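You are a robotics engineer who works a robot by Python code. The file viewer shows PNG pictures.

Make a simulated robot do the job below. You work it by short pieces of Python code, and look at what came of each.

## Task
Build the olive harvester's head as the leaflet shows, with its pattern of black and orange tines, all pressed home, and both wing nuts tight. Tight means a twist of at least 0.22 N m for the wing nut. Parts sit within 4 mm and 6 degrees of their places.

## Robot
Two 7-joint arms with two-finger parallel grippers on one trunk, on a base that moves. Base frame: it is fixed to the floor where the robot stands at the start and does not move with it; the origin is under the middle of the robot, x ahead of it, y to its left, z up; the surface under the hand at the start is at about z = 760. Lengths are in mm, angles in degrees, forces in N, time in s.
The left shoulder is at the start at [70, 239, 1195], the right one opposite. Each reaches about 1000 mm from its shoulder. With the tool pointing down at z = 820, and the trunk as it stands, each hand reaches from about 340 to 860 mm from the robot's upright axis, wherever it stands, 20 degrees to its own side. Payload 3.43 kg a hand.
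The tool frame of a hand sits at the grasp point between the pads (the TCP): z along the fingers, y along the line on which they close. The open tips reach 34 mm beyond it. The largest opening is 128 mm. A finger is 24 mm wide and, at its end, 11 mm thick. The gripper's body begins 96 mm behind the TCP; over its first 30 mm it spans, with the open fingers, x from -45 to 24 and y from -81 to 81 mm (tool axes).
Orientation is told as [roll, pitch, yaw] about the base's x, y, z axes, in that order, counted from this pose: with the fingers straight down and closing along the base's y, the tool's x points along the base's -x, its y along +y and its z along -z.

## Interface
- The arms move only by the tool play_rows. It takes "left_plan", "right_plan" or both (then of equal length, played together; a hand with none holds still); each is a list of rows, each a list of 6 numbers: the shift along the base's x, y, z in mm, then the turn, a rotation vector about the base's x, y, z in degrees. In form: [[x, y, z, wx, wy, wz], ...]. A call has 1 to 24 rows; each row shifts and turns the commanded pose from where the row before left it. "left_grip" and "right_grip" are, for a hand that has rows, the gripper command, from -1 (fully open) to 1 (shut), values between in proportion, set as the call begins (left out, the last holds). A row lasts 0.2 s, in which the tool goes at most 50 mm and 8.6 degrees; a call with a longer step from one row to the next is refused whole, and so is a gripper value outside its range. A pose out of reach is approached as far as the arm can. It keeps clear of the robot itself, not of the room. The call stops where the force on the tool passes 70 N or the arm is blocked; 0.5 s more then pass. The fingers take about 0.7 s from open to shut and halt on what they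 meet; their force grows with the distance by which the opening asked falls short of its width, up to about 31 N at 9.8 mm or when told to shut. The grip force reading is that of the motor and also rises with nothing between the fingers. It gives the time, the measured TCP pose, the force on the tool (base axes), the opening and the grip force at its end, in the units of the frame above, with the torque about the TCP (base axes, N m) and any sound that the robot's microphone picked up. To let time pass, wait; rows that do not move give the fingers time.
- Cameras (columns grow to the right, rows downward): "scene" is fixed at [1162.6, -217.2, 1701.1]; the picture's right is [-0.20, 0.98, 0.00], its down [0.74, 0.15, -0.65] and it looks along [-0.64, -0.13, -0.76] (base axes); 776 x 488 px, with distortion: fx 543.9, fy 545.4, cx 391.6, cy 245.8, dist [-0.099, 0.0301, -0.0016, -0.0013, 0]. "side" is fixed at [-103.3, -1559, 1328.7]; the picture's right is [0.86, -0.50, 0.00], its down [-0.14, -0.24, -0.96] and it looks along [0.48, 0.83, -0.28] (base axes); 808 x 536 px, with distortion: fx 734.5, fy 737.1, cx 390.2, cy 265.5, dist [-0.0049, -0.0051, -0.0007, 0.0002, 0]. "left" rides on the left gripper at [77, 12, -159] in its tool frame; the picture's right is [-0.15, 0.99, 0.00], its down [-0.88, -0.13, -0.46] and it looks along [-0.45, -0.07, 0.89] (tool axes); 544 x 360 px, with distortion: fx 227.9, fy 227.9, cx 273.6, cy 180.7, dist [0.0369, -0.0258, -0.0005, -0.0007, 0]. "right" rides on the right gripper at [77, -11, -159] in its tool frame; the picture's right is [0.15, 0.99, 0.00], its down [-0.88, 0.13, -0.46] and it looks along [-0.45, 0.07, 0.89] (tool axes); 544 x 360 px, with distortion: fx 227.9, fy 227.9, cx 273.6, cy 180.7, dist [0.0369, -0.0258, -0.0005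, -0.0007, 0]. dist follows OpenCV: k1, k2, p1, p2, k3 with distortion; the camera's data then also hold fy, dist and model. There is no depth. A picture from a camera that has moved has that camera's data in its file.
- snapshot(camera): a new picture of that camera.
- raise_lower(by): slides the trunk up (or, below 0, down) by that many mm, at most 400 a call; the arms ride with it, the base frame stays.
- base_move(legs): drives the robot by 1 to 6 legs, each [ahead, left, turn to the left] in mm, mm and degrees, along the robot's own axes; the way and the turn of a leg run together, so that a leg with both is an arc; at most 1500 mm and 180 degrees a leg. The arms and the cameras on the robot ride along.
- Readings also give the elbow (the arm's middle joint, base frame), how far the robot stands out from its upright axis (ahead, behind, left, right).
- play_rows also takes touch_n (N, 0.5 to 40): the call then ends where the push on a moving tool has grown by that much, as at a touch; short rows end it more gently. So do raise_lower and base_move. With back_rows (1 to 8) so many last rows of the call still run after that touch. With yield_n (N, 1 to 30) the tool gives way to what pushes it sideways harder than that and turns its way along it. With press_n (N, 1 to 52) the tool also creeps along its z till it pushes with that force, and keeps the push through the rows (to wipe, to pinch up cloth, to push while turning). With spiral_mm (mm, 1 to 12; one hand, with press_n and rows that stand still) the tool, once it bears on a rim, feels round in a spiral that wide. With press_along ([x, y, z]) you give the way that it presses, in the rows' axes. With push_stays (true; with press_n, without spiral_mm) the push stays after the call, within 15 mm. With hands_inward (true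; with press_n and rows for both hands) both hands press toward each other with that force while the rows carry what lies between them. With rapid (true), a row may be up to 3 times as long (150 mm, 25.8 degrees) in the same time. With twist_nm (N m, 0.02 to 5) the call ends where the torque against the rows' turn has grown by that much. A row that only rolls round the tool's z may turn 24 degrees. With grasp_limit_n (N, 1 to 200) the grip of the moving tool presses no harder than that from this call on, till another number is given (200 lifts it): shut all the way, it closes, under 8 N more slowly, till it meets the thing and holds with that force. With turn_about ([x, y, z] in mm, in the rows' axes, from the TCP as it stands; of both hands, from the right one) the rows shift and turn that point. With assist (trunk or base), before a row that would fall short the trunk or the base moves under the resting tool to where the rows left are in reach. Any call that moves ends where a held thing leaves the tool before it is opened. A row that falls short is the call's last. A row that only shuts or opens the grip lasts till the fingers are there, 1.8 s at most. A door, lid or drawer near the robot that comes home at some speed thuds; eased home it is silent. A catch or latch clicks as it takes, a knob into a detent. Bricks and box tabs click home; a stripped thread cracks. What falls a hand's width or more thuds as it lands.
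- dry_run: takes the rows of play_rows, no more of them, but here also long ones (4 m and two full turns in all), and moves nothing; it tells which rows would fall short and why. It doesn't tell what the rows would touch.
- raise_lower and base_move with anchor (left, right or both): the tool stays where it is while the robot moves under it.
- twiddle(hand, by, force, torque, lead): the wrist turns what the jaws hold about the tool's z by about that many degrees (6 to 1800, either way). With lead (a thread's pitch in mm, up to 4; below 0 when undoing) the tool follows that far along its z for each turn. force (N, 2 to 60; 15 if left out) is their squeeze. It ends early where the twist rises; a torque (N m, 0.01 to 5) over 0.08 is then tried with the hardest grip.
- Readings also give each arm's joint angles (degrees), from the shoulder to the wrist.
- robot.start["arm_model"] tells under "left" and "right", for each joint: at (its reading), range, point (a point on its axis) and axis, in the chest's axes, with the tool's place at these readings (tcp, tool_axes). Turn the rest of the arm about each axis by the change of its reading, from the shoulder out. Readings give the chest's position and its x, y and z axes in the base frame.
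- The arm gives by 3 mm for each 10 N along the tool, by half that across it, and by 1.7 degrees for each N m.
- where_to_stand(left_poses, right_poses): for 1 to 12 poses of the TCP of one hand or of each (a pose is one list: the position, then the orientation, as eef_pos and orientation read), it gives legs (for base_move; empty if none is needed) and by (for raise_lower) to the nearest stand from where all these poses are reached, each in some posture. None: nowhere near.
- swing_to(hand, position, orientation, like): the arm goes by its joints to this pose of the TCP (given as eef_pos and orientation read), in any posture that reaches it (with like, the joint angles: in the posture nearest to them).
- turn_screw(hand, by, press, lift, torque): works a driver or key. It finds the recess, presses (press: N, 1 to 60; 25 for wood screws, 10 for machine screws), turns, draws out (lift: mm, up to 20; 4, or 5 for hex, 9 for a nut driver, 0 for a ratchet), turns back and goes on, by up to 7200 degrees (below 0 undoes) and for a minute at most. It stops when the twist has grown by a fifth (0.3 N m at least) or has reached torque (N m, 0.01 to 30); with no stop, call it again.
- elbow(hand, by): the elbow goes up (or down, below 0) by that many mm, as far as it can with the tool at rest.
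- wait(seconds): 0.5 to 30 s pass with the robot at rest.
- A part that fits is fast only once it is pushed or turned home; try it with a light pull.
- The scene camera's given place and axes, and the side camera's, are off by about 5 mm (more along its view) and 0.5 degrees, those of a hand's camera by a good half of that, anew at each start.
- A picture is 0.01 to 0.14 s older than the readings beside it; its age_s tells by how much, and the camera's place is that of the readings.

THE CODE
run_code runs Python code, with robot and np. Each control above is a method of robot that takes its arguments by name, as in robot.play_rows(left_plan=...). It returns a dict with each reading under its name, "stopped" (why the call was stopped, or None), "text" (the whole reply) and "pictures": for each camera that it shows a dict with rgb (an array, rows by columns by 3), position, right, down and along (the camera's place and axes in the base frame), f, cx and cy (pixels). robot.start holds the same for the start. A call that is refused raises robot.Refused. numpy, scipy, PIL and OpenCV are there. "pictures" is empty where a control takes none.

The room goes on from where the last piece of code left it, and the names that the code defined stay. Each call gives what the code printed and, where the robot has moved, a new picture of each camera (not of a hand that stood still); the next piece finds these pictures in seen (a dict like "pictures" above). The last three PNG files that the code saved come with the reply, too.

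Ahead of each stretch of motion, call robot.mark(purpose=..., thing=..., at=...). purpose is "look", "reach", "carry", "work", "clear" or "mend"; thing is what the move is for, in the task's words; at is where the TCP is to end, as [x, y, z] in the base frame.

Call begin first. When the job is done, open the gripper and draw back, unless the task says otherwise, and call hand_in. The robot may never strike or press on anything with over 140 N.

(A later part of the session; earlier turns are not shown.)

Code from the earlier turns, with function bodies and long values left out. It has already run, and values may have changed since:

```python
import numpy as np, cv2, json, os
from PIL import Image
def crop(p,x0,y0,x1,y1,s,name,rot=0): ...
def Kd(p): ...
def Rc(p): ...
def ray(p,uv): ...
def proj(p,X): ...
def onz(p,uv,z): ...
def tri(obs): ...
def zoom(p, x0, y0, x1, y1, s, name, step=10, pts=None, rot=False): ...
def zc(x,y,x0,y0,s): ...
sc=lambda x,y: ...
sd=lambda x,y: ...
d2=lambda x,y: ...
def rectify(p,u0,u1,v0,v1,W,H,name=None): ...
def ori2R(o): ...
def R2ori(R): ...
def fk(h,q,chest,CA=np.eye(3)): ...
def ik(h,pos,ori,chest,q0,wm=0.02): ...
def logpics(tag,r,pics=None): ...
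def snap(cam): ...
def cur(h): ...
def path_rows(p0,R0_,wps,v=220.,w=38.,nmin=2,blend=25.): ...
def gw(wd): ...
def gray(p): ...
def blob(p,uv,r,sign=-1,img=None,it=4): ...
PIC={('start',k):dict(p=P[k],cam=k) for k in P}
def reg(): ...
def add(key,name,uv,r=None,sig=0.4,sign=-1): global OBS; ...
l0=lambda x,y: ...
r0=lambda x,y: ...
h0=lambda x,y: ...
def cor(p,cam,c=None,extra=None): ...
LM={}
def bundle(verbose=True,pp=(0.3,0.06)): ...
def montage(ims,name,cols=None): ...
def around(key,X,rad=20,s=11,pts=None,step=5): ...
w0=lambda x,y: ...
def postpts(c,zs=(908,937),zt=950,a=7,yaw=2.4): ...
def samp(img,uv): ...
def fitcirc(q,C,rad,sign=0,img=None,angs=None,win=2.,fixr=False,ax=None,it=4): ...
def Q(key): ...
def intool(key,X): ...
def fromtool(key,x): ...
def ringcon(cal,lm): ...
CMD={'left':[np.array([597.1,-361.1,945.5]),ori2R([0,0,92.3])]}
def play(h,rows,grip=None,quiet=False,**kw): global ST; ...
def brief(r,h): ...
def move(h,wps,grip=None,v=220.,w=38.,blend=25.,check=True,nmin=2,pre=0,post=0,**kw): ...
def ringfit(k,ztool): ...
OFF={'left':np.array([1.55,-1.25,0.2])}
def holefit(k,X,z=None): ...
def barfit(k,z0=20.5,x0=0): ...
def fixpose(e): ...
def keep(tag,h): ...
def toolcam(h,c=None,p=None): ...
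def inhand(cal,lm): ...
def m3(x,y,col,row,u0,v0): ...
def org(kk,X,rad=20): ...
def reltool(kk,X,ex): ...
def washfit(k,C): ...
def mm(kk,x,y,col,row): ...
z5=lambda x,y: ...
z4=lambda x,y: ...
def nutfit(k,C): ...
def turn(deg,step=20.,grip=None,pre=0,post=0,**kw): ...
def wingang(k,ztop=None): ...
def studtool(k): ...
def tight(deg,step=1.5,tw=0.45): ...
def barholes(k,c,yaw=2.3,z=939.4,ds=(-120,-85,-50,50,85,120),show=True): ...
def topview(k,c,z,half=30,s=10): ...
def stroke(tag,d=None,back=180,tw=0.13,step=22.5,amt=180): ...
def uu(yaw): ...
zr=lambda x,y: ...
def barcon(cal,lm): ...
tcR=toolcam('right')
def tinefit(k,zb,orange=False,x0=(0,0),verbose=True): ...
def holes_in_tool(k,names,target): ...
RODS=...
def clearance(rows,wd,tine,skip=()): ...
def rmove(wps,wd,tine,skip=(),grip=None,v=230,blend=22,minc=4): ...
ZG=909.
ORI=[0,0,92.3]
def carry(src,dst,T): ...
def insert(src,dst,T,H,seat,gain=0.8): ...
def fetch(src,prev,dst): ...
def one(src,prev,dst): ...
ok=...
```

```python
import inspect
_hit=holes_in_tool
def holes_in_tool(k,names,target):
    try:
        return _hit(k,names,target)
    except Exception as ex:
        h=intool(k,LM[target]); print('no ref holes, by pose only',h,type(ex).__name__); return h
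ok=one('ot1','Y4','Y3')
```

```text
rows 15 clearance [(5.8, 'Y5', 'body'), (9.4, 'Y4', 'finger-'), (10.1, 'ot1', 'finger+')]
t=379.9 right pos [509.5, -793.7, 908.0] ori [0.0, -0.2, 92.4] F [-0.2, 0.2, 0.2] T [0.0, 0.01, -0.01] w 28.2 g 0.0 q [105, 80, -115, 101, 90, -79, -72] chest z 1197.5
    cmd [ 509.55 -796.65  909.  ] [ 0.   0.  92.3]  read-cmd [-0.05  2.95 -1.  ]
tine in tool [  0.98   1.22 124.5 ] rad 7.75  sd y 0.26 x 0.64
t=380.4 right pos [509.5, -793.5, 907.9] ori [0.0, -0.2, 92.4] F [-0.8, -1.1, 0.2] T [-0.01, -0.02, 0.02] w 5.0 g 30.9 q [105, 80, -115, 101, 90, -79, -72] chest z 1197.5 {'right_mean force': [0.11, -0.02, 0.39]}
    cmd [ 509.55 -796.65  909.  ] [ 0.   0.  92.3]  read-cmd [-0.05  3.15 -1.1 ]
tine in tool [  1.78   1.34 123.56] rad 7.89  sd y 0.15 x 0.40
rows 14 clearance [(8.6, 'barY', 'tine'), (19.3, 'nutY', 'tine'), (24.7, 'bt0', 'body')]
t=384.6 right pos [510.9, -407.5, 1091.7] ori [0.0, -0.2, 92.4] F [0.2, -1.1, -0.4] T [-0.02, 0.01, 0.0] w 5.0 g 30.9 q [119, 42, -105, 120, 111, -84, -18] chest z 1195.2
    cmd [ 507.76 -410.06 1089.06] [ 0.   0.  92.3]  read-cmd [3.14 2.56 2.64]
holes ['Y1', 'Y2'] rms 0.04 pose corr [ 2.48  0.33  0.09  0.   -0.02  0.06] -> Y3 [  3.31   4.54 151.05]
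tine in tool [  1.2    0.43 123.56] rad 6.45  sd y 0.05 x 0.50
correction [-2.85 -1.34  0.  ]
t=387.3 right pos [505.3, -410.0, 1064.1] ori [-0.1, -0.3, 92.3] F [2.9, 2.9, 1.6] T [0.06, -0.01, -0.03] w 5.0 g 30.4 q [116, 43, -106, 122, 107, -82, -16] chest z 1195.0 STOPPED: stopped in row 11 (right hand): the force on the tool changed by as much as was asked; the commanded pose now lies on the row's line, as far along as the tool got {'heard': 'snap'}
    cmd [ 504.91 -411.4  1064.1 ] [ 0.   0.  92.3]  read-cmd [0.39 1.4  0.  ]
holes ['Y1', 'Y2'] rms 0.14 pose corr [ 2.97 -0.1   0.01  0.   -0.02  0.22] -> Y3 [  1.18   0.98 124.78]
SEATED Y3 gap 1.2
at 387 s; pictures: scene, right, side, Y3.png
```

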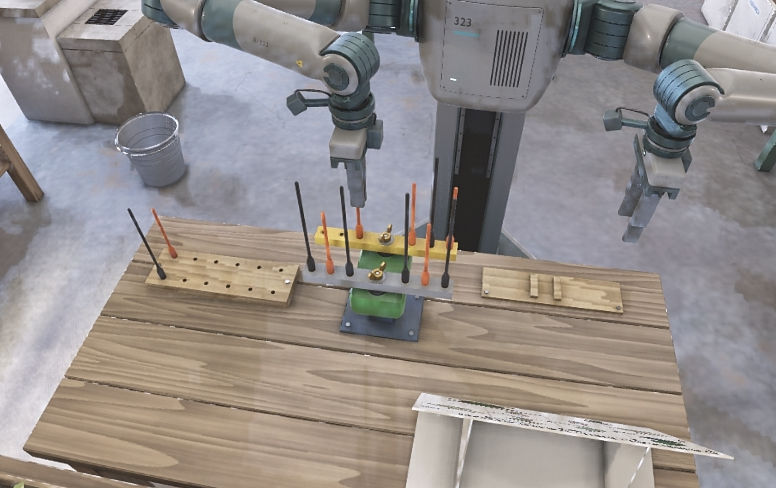

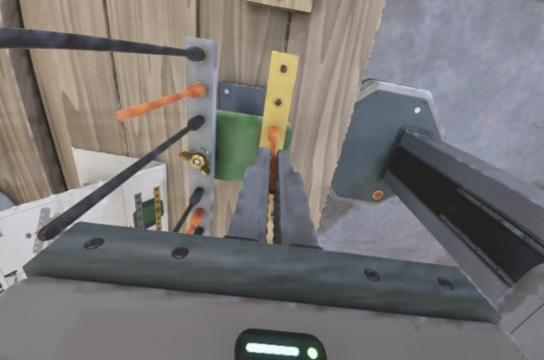

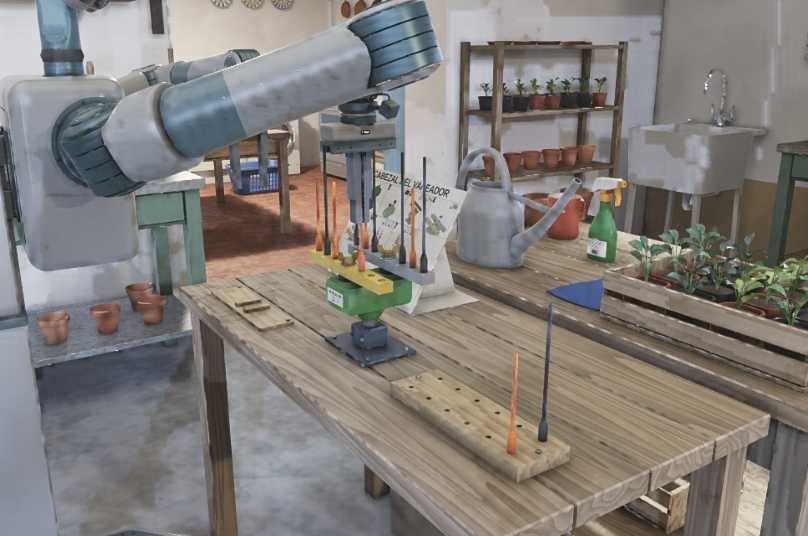

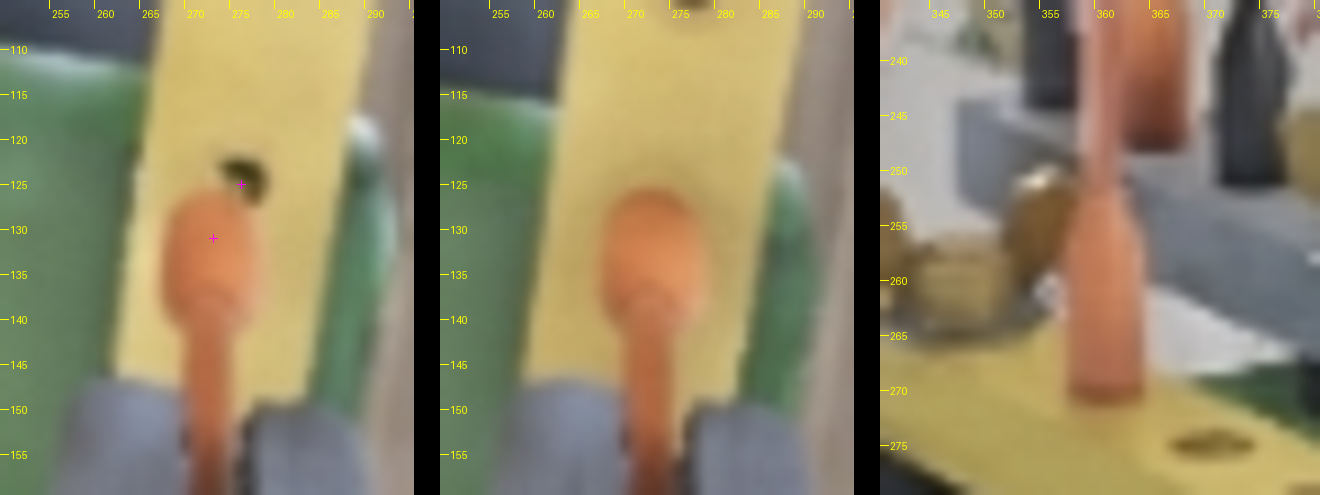

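```python
print([k for k in PIC][-24:])
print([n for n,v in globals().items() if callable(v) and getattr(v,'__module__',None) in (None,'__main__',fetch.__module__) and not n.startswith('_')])
print({k:np.round(v,1).tolist() for k,v in LM.items() if k[0] not in 'Yob'})
for k in [k for k in PIC][-12:]:
    q=Q(k); out=[]
    for n in ('Y1','Y2','Y3'):
        uv=proj(q,LM[n])
        if not(10<uv[0]<534 and 8<uv[1]<215): continue
        try:
            C,rad,rms=holefit(k,LM[n])
            if 3.3<rad<4.5 and rms<.25: out.append((n,np.round(C-LM[n],2)[:2].tolist()))
        except Exception as e: pass
    print(k,PIC[k]['pos'],out)
```

```text
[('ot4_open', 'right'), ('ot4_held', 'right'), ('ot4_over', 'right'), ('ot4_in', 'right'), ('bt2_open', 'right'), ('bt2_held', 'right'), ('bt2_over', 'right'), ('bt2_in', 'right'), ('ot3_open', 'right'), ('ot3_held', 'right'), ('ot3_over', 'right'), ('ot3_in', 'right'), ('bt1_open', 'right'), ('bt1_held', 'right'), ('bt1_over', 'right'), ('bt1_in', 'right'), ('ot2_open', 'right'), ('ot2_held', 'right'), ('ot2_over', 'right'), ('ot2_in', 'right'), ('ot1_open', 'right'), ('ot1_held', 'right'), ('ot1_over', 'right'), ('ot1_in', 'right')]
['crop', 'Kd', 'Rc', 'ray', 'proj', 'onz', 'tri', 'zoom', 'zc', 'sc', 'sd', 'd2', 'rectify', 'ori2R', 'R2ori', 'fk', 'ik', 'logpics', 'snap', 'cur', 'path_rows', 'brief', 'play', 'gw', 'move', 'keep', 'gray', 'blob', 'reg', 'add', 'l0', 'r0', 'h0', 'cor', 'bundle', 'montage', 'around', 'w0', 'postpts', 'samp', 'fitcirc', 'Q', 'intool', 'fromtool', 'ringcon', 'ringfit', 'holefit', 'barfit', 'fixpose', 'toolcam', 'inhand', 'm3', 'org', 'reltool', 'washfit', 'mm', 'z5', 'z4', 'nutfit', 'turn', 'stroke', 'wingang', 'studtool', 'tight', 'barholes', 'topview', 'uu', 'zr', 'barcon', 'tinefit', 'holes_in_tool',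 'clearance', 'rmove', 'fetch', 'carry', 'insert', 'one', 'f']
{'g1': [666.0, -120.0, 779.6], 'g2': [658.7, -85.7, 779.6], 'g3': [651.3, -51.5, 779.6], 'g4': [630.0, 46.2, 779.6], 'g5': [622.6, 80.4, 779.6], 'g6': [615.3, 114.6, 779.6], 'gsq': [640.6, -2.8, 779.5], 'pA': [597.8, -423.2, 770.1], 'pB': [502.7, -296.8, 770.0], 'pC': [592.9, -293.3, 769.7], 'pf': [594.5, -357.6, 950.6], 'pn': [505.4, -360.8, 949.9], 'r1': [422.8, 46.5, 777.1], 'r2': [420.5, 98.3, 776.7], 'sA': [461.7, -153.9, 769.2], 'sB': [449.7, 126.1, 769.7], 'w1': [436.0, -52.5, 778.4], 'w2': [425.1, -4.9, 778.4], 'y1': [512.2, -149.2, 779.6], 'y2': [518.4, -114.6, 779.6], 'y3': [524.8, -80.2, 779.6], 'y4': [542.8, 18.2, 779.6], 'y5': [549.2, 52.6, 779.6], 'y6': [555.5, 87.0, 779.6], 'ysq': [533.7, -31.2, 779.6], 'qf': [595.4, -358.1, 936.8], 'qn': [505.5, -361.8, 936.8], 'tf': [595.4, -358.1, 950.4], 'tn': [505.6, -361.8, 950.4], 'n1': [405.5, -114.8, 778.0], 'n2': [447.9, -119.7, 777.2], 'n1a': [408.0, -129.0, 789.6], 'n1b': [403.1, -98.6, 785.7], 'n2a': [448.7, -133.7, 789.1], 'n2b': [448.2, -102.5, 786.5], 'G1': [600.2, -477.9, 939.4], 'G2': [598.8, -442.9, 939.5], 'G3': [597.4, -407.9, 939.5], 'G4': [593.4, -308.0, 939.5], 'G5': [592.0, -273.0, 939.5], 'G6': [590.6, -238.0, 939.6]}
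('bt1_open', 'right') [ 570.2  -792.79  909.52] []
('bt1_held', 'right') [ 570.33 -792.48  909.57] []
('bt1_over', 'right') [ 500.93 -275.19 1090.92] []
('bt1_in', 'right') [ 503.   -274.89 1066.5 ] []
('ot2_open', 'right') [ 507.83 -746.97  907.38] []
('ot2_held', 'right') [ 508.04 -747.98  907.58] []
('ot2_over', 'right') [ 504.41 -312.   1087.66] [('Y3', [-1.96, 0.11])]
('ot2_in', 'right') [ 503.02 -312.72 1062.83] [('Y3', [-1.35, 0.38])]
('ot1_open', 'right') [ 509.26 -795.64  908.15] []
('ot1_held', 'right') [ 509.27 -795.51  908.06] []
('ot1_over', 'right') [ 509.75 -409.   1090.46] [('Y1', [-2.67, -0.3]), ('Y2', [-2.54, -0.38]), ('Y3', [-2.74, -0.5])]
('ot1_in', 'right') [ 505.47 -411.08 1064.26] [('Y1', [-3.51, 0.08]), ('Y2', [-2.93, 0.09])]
at 387 s; pictures: none, as the robot has not moved
```

```python
def edgefit(q,c,ang,side,s0,s1,chan,z=939.5,hw=None,win=4):
    u=uu(ang); n=np.array([u[1],-u[0],0]); t=np.linspace(-win,win,81); S=np.arange(s0,s1,2.); o=[]
    for s in S:
        P=np.array([c[0],c[1],z])+s*u+np.outer(side*hw+t,n)
        I=samp(chan,proj(q,P)); G=np.abs(np.gradient(I)); W=np.maximum(G-.6*G.max(),0)+1e-9
        o.append((W*t).sum()/W.sum())
    o=np.array(o); a=np.polyfit(S,o,1); return a,np.std(o-np.polyval(a,S)),o
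print(uu(2.3))
```

```text
[-0.04  1.    0.  ]
at 387 s; pictures: none, as the robot has not moved
```

```python
for k in [('ot2_over','right'),('ot2_in','right'),('ot1_over','right'),('ot1_in','right')]+[kk for kk in PIC if kk[0] in('ot4_over','bt2_over','bt3_over')]:
    q=Q(k); rgb=PIC[k]['p']['rgb'].astype(float); q['rgb']=rgb
    yel=(rgb[...,0]+rgb[...,1])/2-rgb[...,2]; blu=rgb[...,2]-rgb[...,0]
    print(k,PIC[k]['pos'])
    for nm,c,ch in(('Y',LM['qn'],yel),('G',LM['qf'],blu)):
        res=[]
        for side in(1,-1):
            a,sd_,o=edgefit(q,c,2.3,side,-130,-62,ch,hw=12,win=6); res.append((a,sd_,np.median(o)))
        print('  ',nm,[('dang %.2f off %.2f sd %.2f'%(np.degrees(r_[0][0]),r_[2],r_[1])) for r_ in res])
ims=[Image.fromarray(topview(k,[550,-410],939.5,half=100,s=4)) for k in [('ot2_over','right'),('ot1_over','right')]]
W=Image.new('RGB',(1600,800)); W.paste(ims[0],(0,0)); W.paste(ims[1],(800,0)); W.save('tv.png')
```

```text
('ot2_over', 'right') [ 504.41 -312.   1087.66]
   Y ['dang 3.27 off 1.30 sd 1.92', 'dang -8.68 off -2.63 sd 0.95']
   G ['dang -0.21 off 1.42 sd 0.09', 'dang 0.07 off -5.68 sd 0.62']
('ot2_in', 'right') [ 503.02 -312.72 1062.83]
   Y ['dang 6.19 off 2.07 sd 2.74', 'dang -9.95 off -0.78 sd 0.76']
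   G ['dang 0.35 off 1.32 sd 0.14', 'dang -0.14 off -4.85 sd 0.23']
('ot1_over', 'right') [ 509.75 -409.   1090.46]
   Y ['dang -0.10 off 1.16 sd 0.13', 'dang -0.04 off -4.79 sd 1.08']
   G ['dang 0.58 off 0.71 sd 1.94', 'dang -2.34 off 2.49 sd 4.49']
('ot1_in', 'right') [ 505.47 -411.08 1064.26]
   Y ['dang 0.55 off 0.51 sd 0.11', 'dang 0.11 off -5.26 sd 1.36']
   G ['dang 0.75 off 0.69 sd 1.53', 'dang -4.43 off -0.22 sd 4.03']
('bt3_over', 'right') [ 597.79 -408.38 1090.09]
   Y ['dang -0.15 off 5.73 sd 0.18', 'dang -0.22 off -3.40 sd 0.14']
   G ['dang 1.92 off 2.12 sd 3.35', 'dang -1.36 off -3.05 sd 4.21']
('ot4_over', 'right') [ 598.69 -441.42 1091.21]
   Y ['dang 1.11 off 5.61 sd 2.20', 'dang -0.20 off -2.91 sd 0.17']
   G ['dang -4.31 off -5.02 sd 3.55', 'dang 1.59 off 1.94 sd 3.53']
('bt2_over', 'right') [ 599.92 -478.26 1089.29]
   Y ['dang -0.15 off 5.53 sd 0.33', 'dang -0.27 off -2.75 sd 0.14']
   G ['dang 6.16 off 3.21 sd 2.24', 'dang -3.92 off -0.87 sd 2.34']
at 387 s; pictures: tv.png
```

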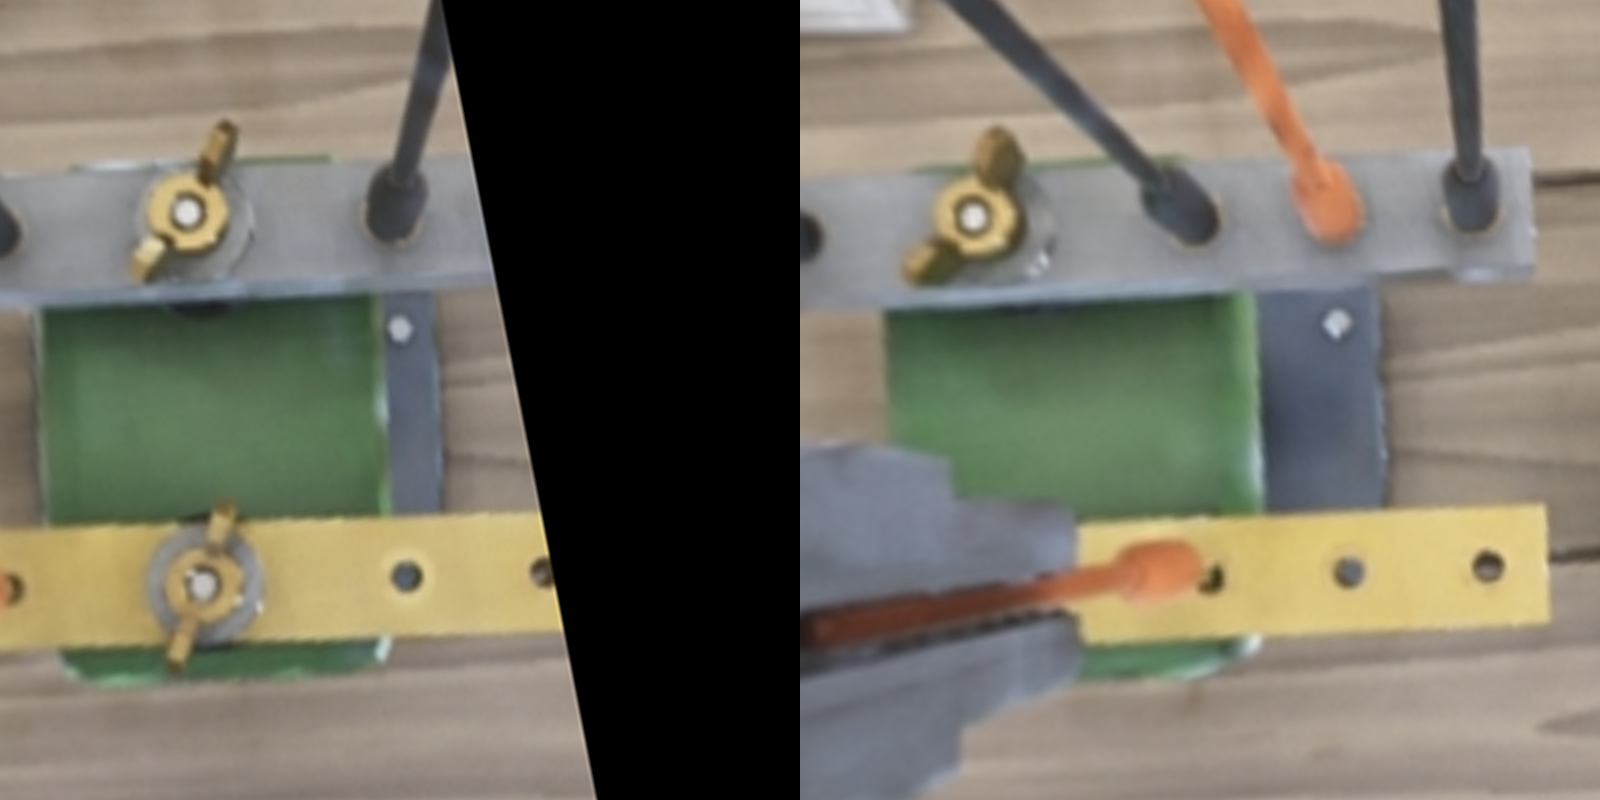

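```python
AIM=np.array([-2.3,-0.6,0])
exec(inspect.getsource(carry).replace("t=LM[dst]+np.array([0.,-0.4,0])","t=LM[dst]+AIM+np.array([0.,-0.4,0])"),globals())
ok=one('bt0','Y3','Y2')
```

```text
rows 14 clearance [(7.6, 'Y3', 'finger-'), (7.7, 'bt0', 'body'), (9.4, 'bt0', 'finger-')]
t=392.1 right pos [573.0, -841.1, 909.8] ori [0.0, -0.2, 92.2] F [0.3, 0.5, 0.3] T [-0.02, 0.0, -0.01] w 27.6 g 0.0 q [102, 73, -115, 83, 95, -77, -83] chest z 1196.3
    cmd [ 571.84 -843.4   909.  ] [ 0.   0.  92.3]  read-cmd [1.16 2.3  0.8 ]
tine in tool [  2.36   0.93 124.5 ] rad 6.50  sd y 0.11 x 0.09
t=392.7 right pos [572.9, -840.7, 909.5] ori [0.0, -0.3, 92.2] F [-0.5, 0.5, 0.2] T [-0.01, 0.02, 0.02] w 5.2 g 31.1 q [102, 73, -115, 83, 96, -77, -83] chest z 1196.3 {'right_mean force': [-0.24, -0.22, 0.0]}
    cmd [ 571.84 -843.4   909.  ] [ 0.   0.  92.3]  read-cmd [1.06 2.7  0.5 ]
tine in tool [  3.21   0.58 124.39] rad 6.69  sd y 0.05 x 0.11
rows 14 clearance [(9.4, 'barY', 'tine'), (16.9, 'Y3', 'finger-'), (17.4, 'Y3', 'finger+')]
t=396.6 right pos [509.4, -443.5, 1090.2] ori [0.0, -0.2, 92.3] F [0.1, 0.1, -0.7] T [0.01, 0.0, 0.0] w 5.2 g 30.7 q [119, 47, -105, 120, 110, -86, -22] chest z 1194.9
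    cmd [ 506.96 -444.2  1089.89] [ 0.   0.  92.3]  read-cmd [2.44 0.7  0.31]
holes ['Y1'] rms 0.02 pose corr [ 3.08  0.09 -0.02  0.   -0.03  0.02] -> Y2 [  2.78   1.88 150.32]
tine in tool [  2.91   0.51 124.39] rad 6.55  sd y 0.04 x 0.74
correction [-0.91  0.21  0.  ]
t=399.4 right pos [508.3, -442.8, 1063.6] ori [0.0, -0.2, 92.2] F [0.9, 0.1, 1.1] T [0.01, -0.03, -0.02] w 5.2 g 31.2 q [116, 47, -105, 122, 107, -84, -20] chest z 1194.7 STOPPED: stopped in row 11 (right hand): the force on the tool changed by as much as was asked; the commanded pose now lies on the row's line, as far along as the tool got {'heard': 'snap'}
    cmd [ 506.05 -443.98 1063.6 ] [ 0.   0.  92.3]  read-cmd [2.25 1.18 0.  ]
holes ['Y1'] rms 0.02 pose corr [ 3.26 -0.48 -0.03 -0.   -0.03  0.02] -> Y2 [  3.14   1.19 124.66]
SEATED Y2 gap 0.3
at 399 s; pictures: scene, right, side, Y2.png
```

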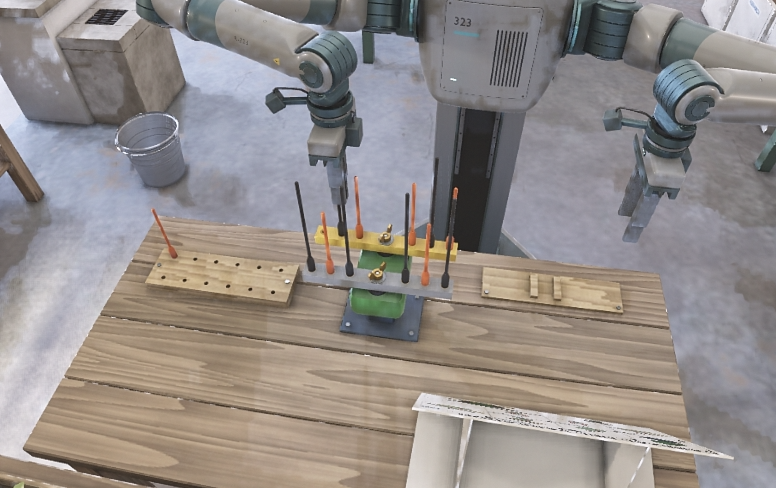

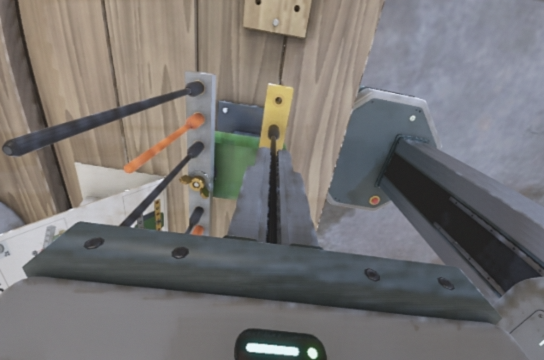

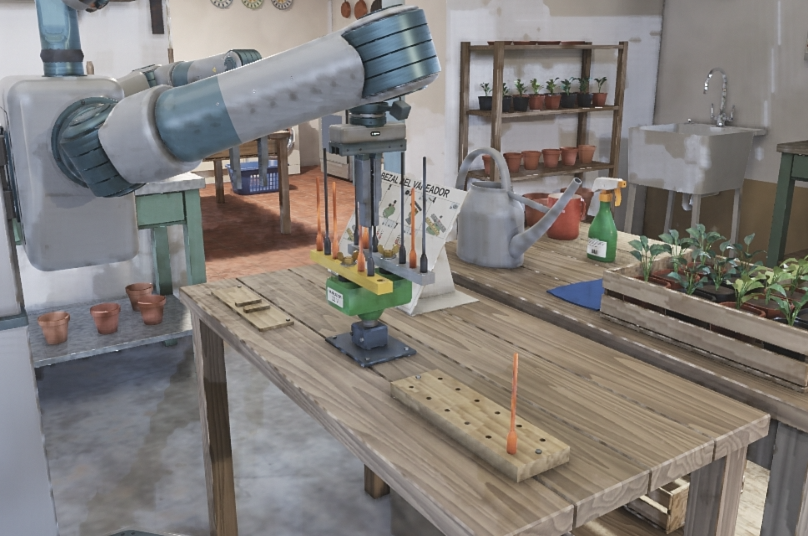

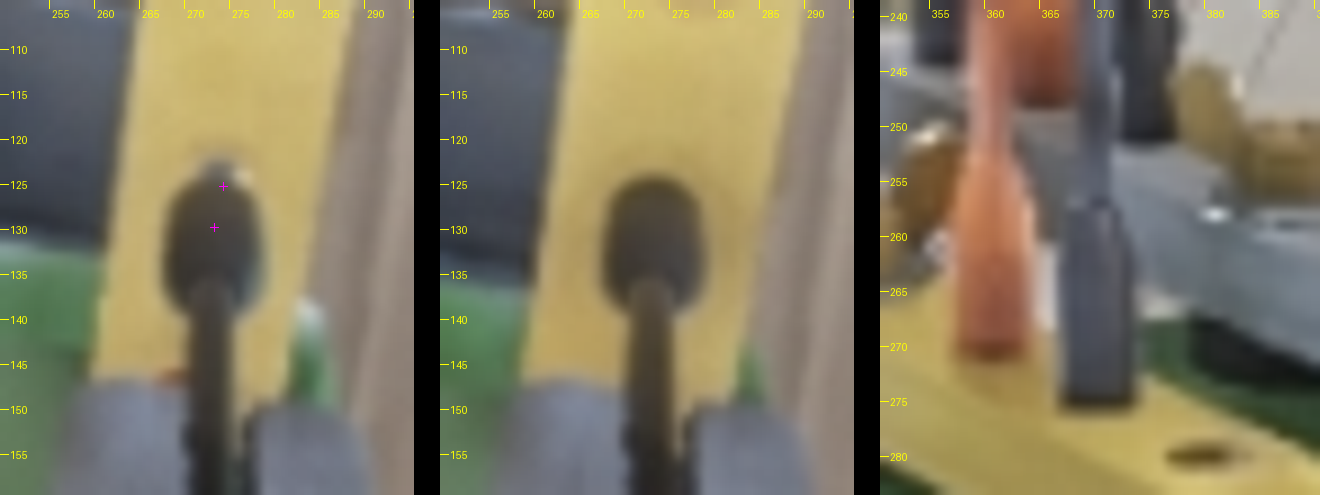

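```python
AIM=np.array([-3.0,-0.4,0])
def holes_in_tool(k,names,target):
    if names: return _hit(k,names,target)
    e=PIC[k]; h=(LM[target]-e['pos']-np.array([3.1,-0.1,0]))@ori2R(e['ori']); print('by pose',h); return h
k,T=fetch('ot0','Y2','Y1')
if abs(T[1]-0.6)>3 or abs(T[0])>4: raise ValueError('tine off %s'%T)
k1,T,T2,H,seat=carry('ot0','Y1',T); T[1]=0.66
zoom(PIC[k1]['p'],245,95,301,160,14,'last.png',5,pts=proj(tcR,np.array([H,T])))
```

```text
rows 13 clearance [(6.6, 'Y2', 'body'), (7.3, 'Y2', 'finger-'), (10.1, 'ot0', 'finger+')]
t=403.8 right pos [510.6, -845.7, 909.0] ori [0.0, -0.3, 92.2] F [1.3, -0.1, 0.3] T [0.01, -0.05, -0.01] w 27.8 g 0.2 q [100, 82, -110, 93, 91, -80, -80] chest z 1202.0
    cmd [ 511.64 -846.6   909.  ] [ 0.   0.  92.3]  read-cmd [-1.04  0.9   0.  ]
tine in tool [  0.4    0.27 124.5 ] rad 7.44  sd y 0.13 x 0.29
t=404.6 right pos [512.4, -846.5, 908.9] ori [0.1, 0.0, 92.3] F [0.8, 0.6, -1.2] T [-0.03, 0.02, 0.02] w 5.1 g 30.8 q [100, 82, -110, 94, 91, -80, -80] chest z 1202.0 {'right_mean force': [0.17, -0.16, -0.08]}
    cmd [ 511.64 -846.6   909.  ] [ 0.   0.  92.3]  read-cmd [ 0.76  0.1  -0.1 ]
tine in tool [  0.53   0.43 125.  ] rad 6.60  sd y 0.21 x 0.77
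rows 13 clearance [(10.0, 'barY', 'tine'), (19.3, 'Y2', 'finger-'), (20.0, 'Y2', 'finger+')]
t=408.3 right pos [508.4, -479.9, 1091.9] ori [0.1, 0.0, 92.3] F [-0.8, -0.4, 0.1] T [-0.02, 0.02, 0.0] w 5.1 g 31.3 q [114, 52, -98, 120, 108, -92, -24] chest z 1193.0
    cmd [ 507.91 -481.63 1090.5 ] [ 0.   0.  92.3]  read-cmd [0.49 1.73 1.4 ]
by pose [  0.64   0.06 152.04]
tine in tool [ -0.03   0.79 125.  ] rad 6.73  sd y 0.02 x 0.99
at 408 s; pictures: scene, right, side, last.png
```

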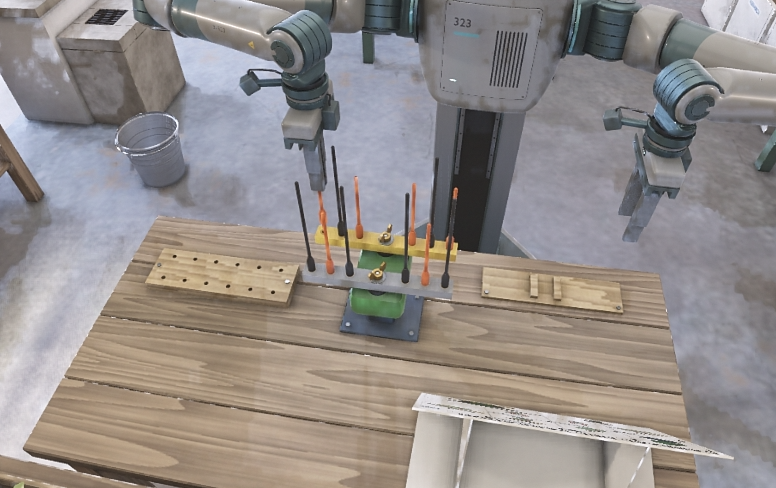

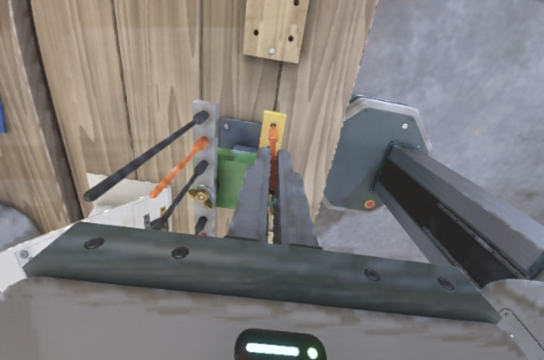

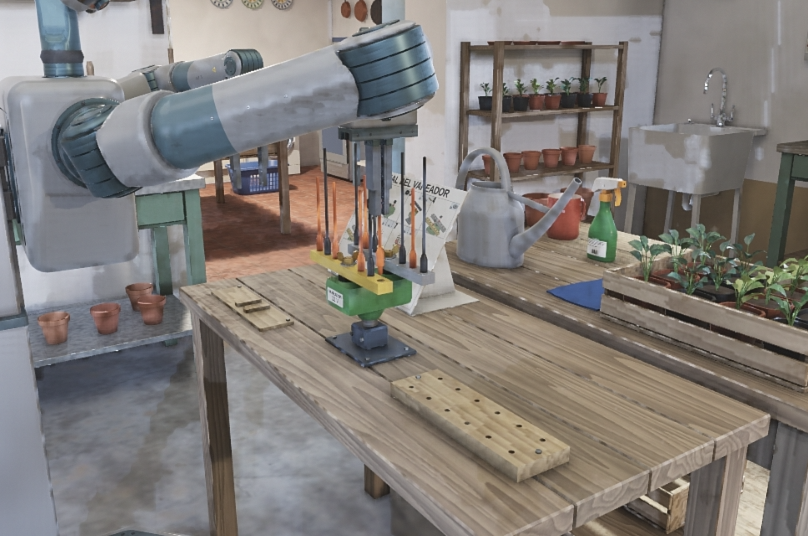

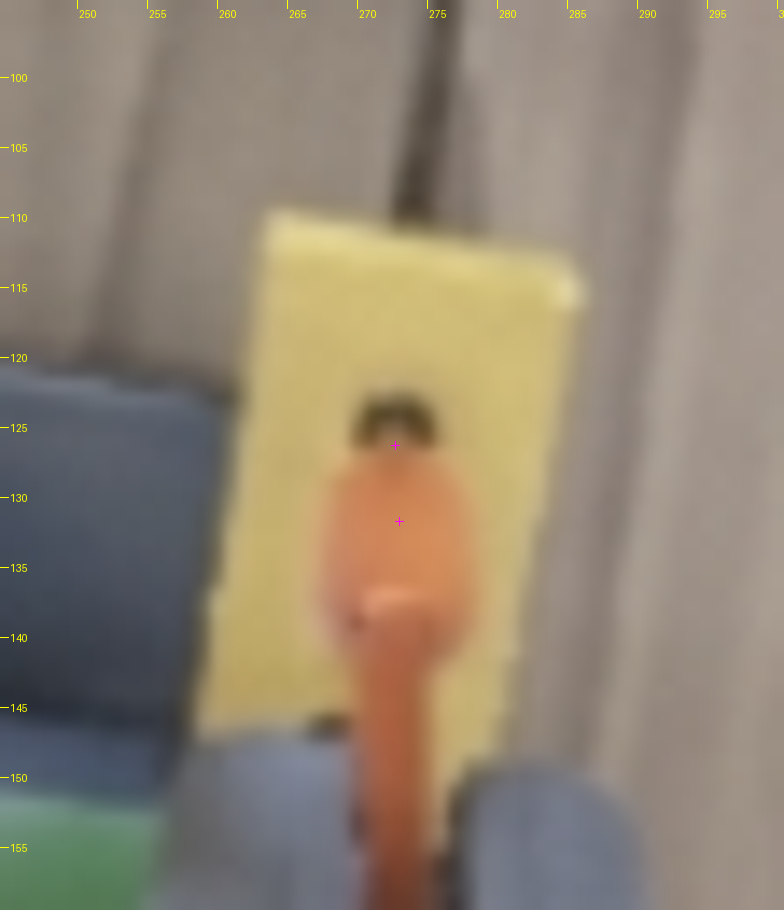

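```python
H=np.array([1.3,0.0,152.0])
ok,k2=insert('ot0','Y1',T+[-0.6,0,0],H,seat,gain=0.75)
sp=snap('side'); u,v=proj(cor(sp,'side'),LM['Y1']).round().astype(int)
montage([zoom(PIC[k2]['p'],250,105,296,160,9,None,5),zoom(sp,u-35,v-35,u+20,v+10,11,None,5)],'Y1.png')
```

```text
correction [ 0.54 -0.63  0.  ]
t=411.1 right pos [510.9, -480.5, 1065.8] ori [0.0, 0.0, 92.4] F [0.4, 0.8, 1.2] T [0.04, 0.01, 0.01] w 5.1 g 31.2 q [111, 53, -99, 122, 105, -90, -24] chest z 1192.8 STOPPED: stopped in row 11 (right hand): the force on the tool changed by as much as was asked; the commanded pose now lies on the row's line, as far along as the tool got {'heard': 'snap'}
    cmd [ 508.45 -482.26 1065.8 ] [ 0.   0.  92.3]  read-cmd [2.45 1.76 0.  ]
by pose [ -0.35   1.47 126.28]
SEATED Y1 gap 1.3
at 411 s; pictures: scene, right, side, Y1.png
```

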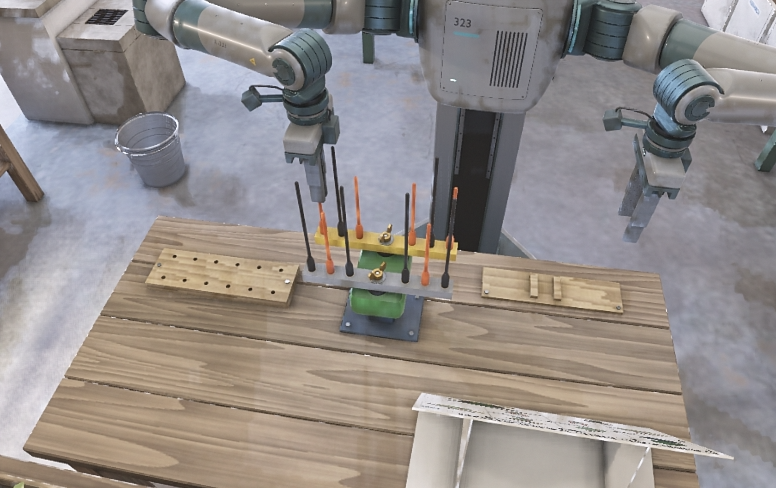

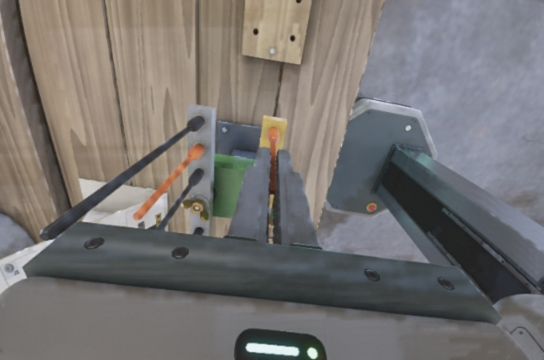

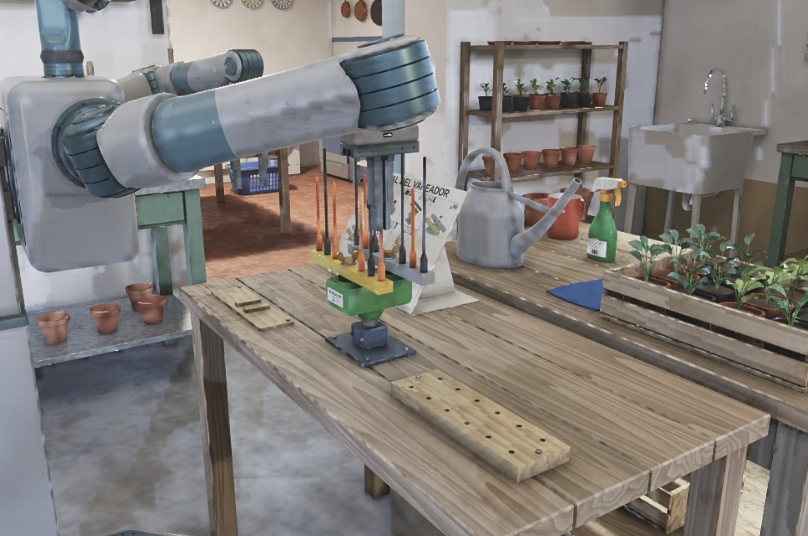

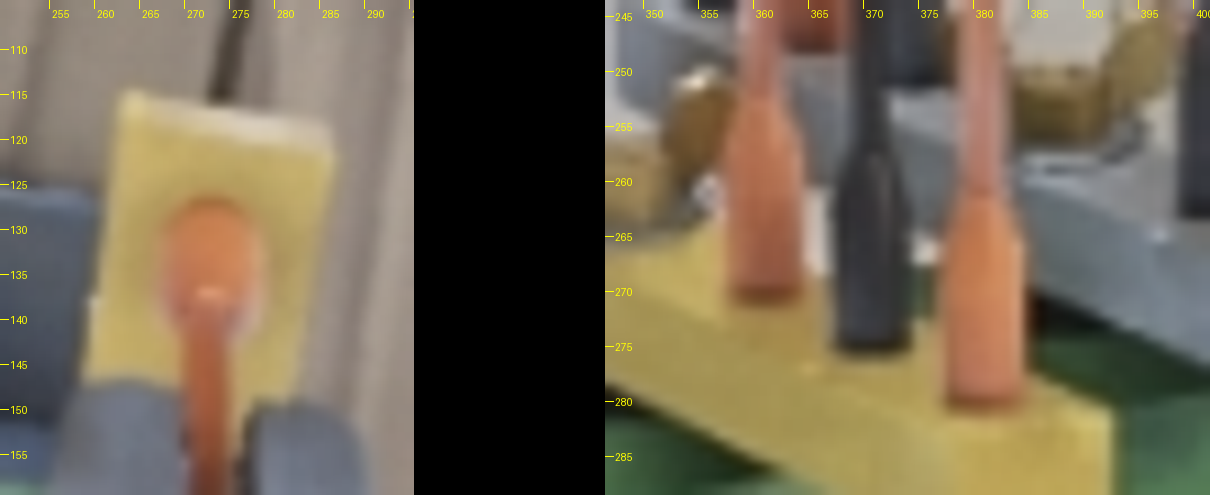

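```python
end=[470,-660,1130]
robot.mark(purpose='clear',thing='seated tine',at=end)
c=CMD['right'][0].copy()
play('right',[[0]*6],grip=gw(30),quiet=True)
rmove([(np.r_[c[:2],1090]-65*uu(2.3),None),(end,None)],30,False)
sp=snap('side'); scn=snap('scene')
montage([zoom(sp,295,140,455,330,5,None,20),zoom(scn,280,135,475,330,5,None,20)],'final.png')
```

```text
rows 6 clearance [(8.8, 'Y2', 'body'), (9.0, 'Y1', 'finger-'), (12.9, 'G1', 'body')]
t=413.8 right pos [470.3, -659.2, 1130.7] ori [0.1, -0.1, 92.4] F [-0.3, 0.3, 0.0] T [0.01, -0.01, 0.01] w 30.1 g 0.0 q [119, 74, -95, 116, 108, -106, -47] chest z 1192.0
    cmd [ 470. -660. 1130.] [ 0.   0.  92.3]  read-cmd [0.3 0.8 0.7]
at 414 s; pictures: scene, right, side, final.png
```

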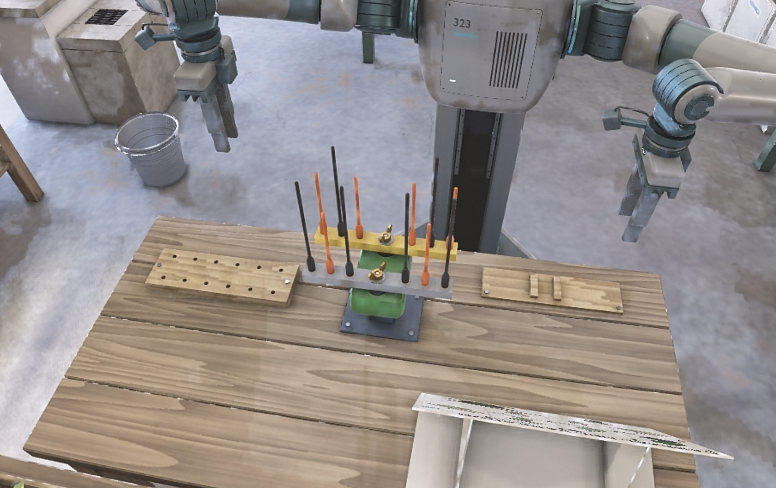

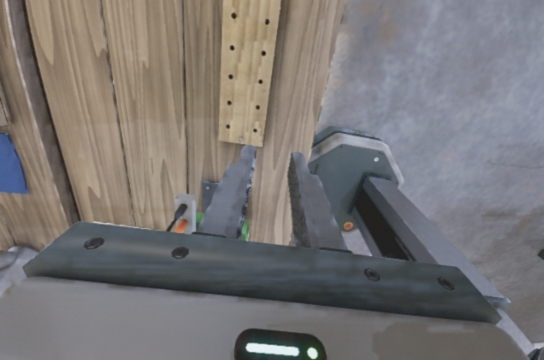

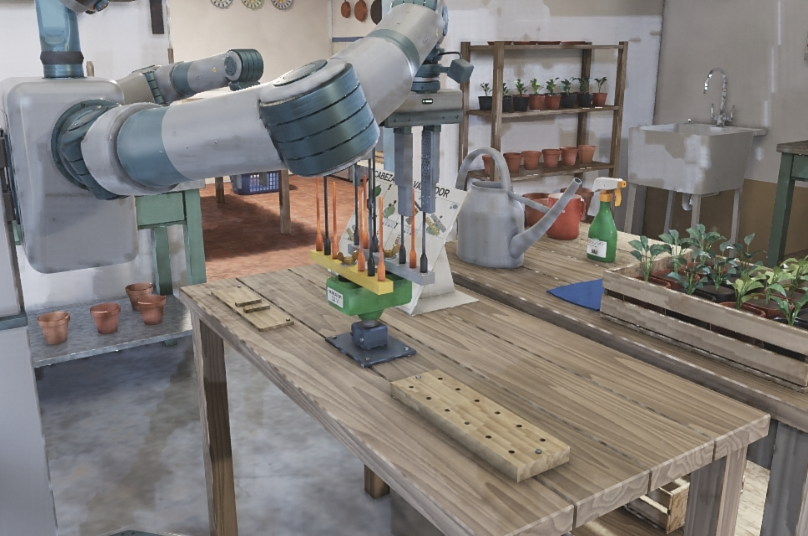

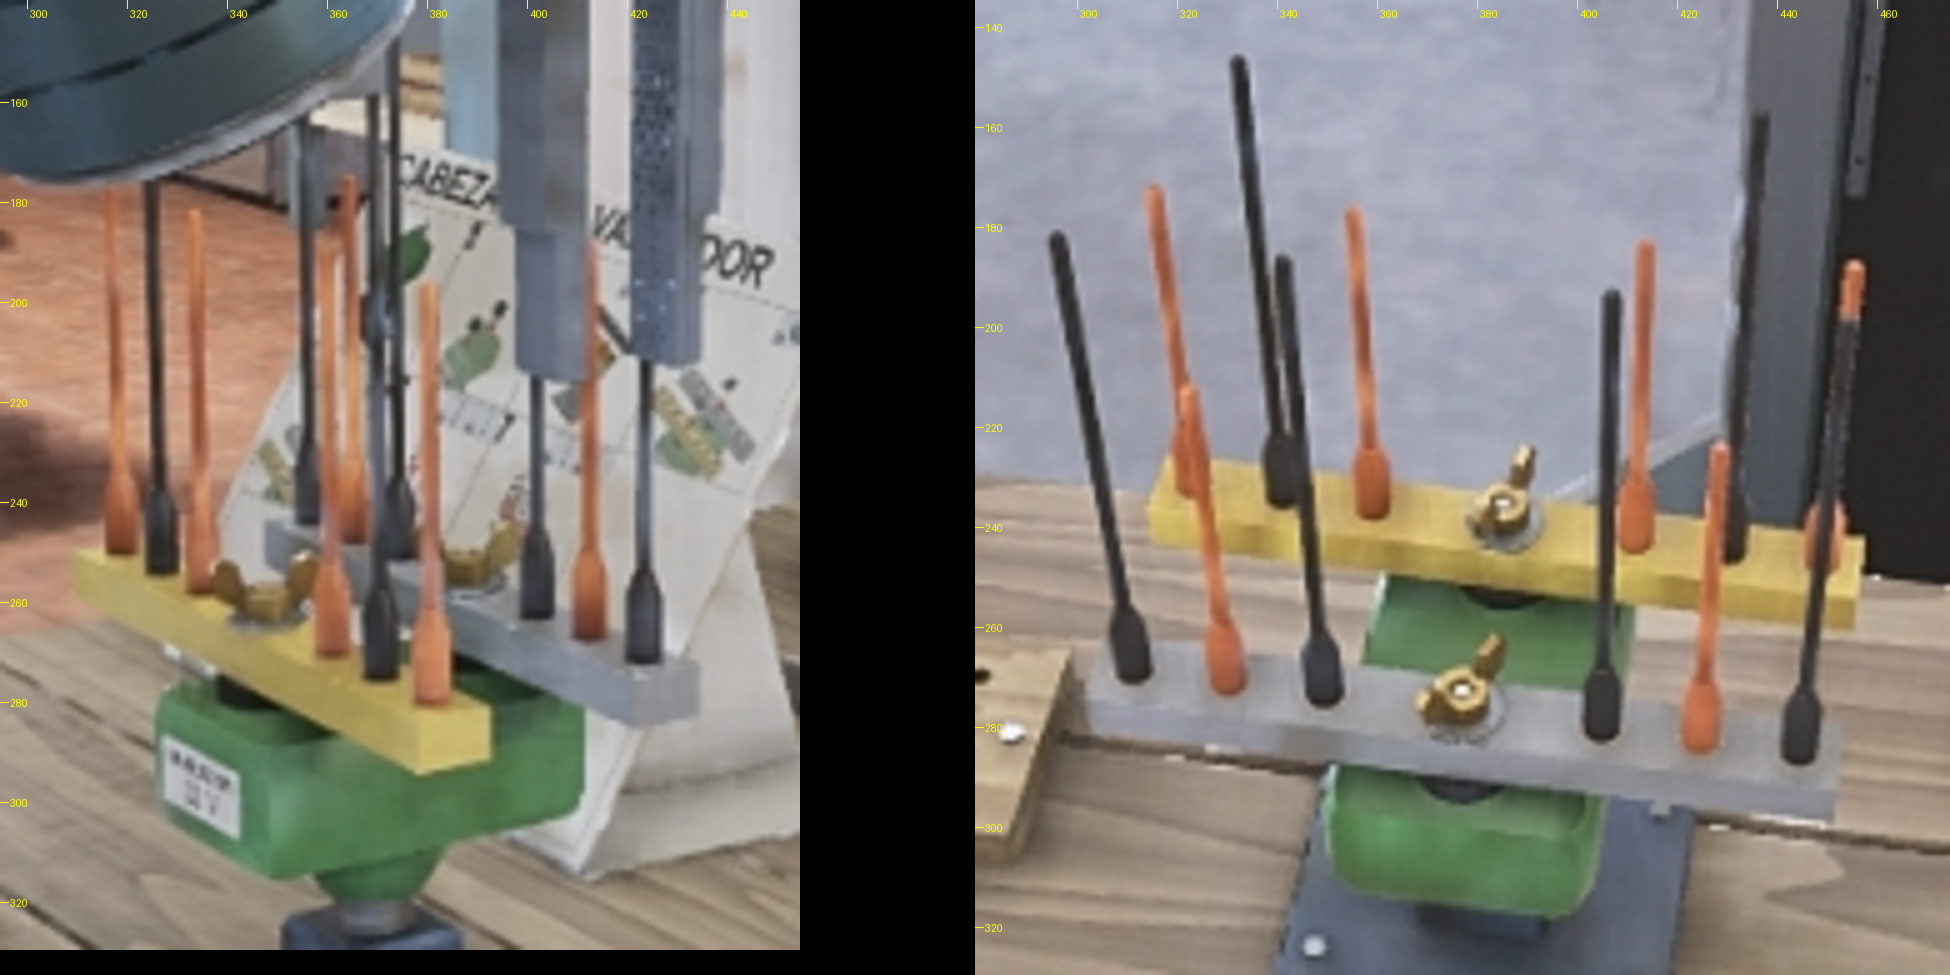

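```python
P=np.array([[*v[0],v[2]] for n,v in RODS.items()]); print(list(RODS))
a=zoom(scn,285,135,470,300,6,None,20,pts=proj(cor(scn,'scene'),P))
pr=PIC[('bt3_over','right')]['p']
ims=[a]
for kk in [('ot2_over','right'),('bt1_over','right'),('ot3_over','right')]:
    ims.append(zoom(PIC[kk]['p'],0,40,190,230,4,None,20))
montage(ims[:1],'tips.png'); montage(ims[1:],'leaf.png')
```

```text
['G6', 'G5', 'G4', 'G3', 'G2', 'G1', 'Y6', 'Y5', 'Y4', 'Y3', 'Y2', 'Y1']
at 414 s; pictures: tips.png
```

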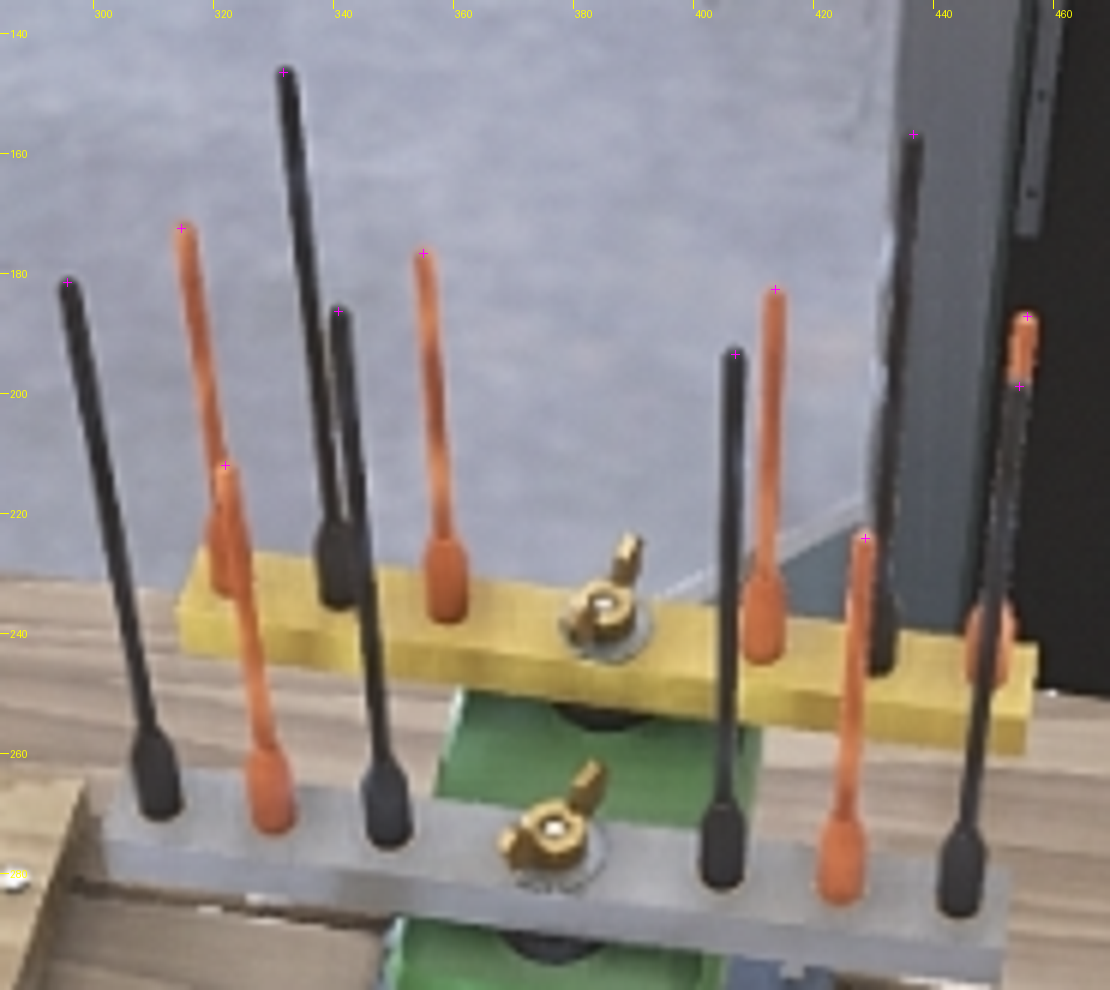

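```python
for i,kk in enumerate([('ot2_over','right'),('ot1_over','right')]):
    Image.fromarray(PIC[kk]['p']['rgb']).crop((0,20,200,300)).resize((800,1120),Image.BICUBIC).save('leaflet_check%d.png'%i)
```

```text
at 414 s; pictures: leaflet_check0.png, leaflet_check1.png
```

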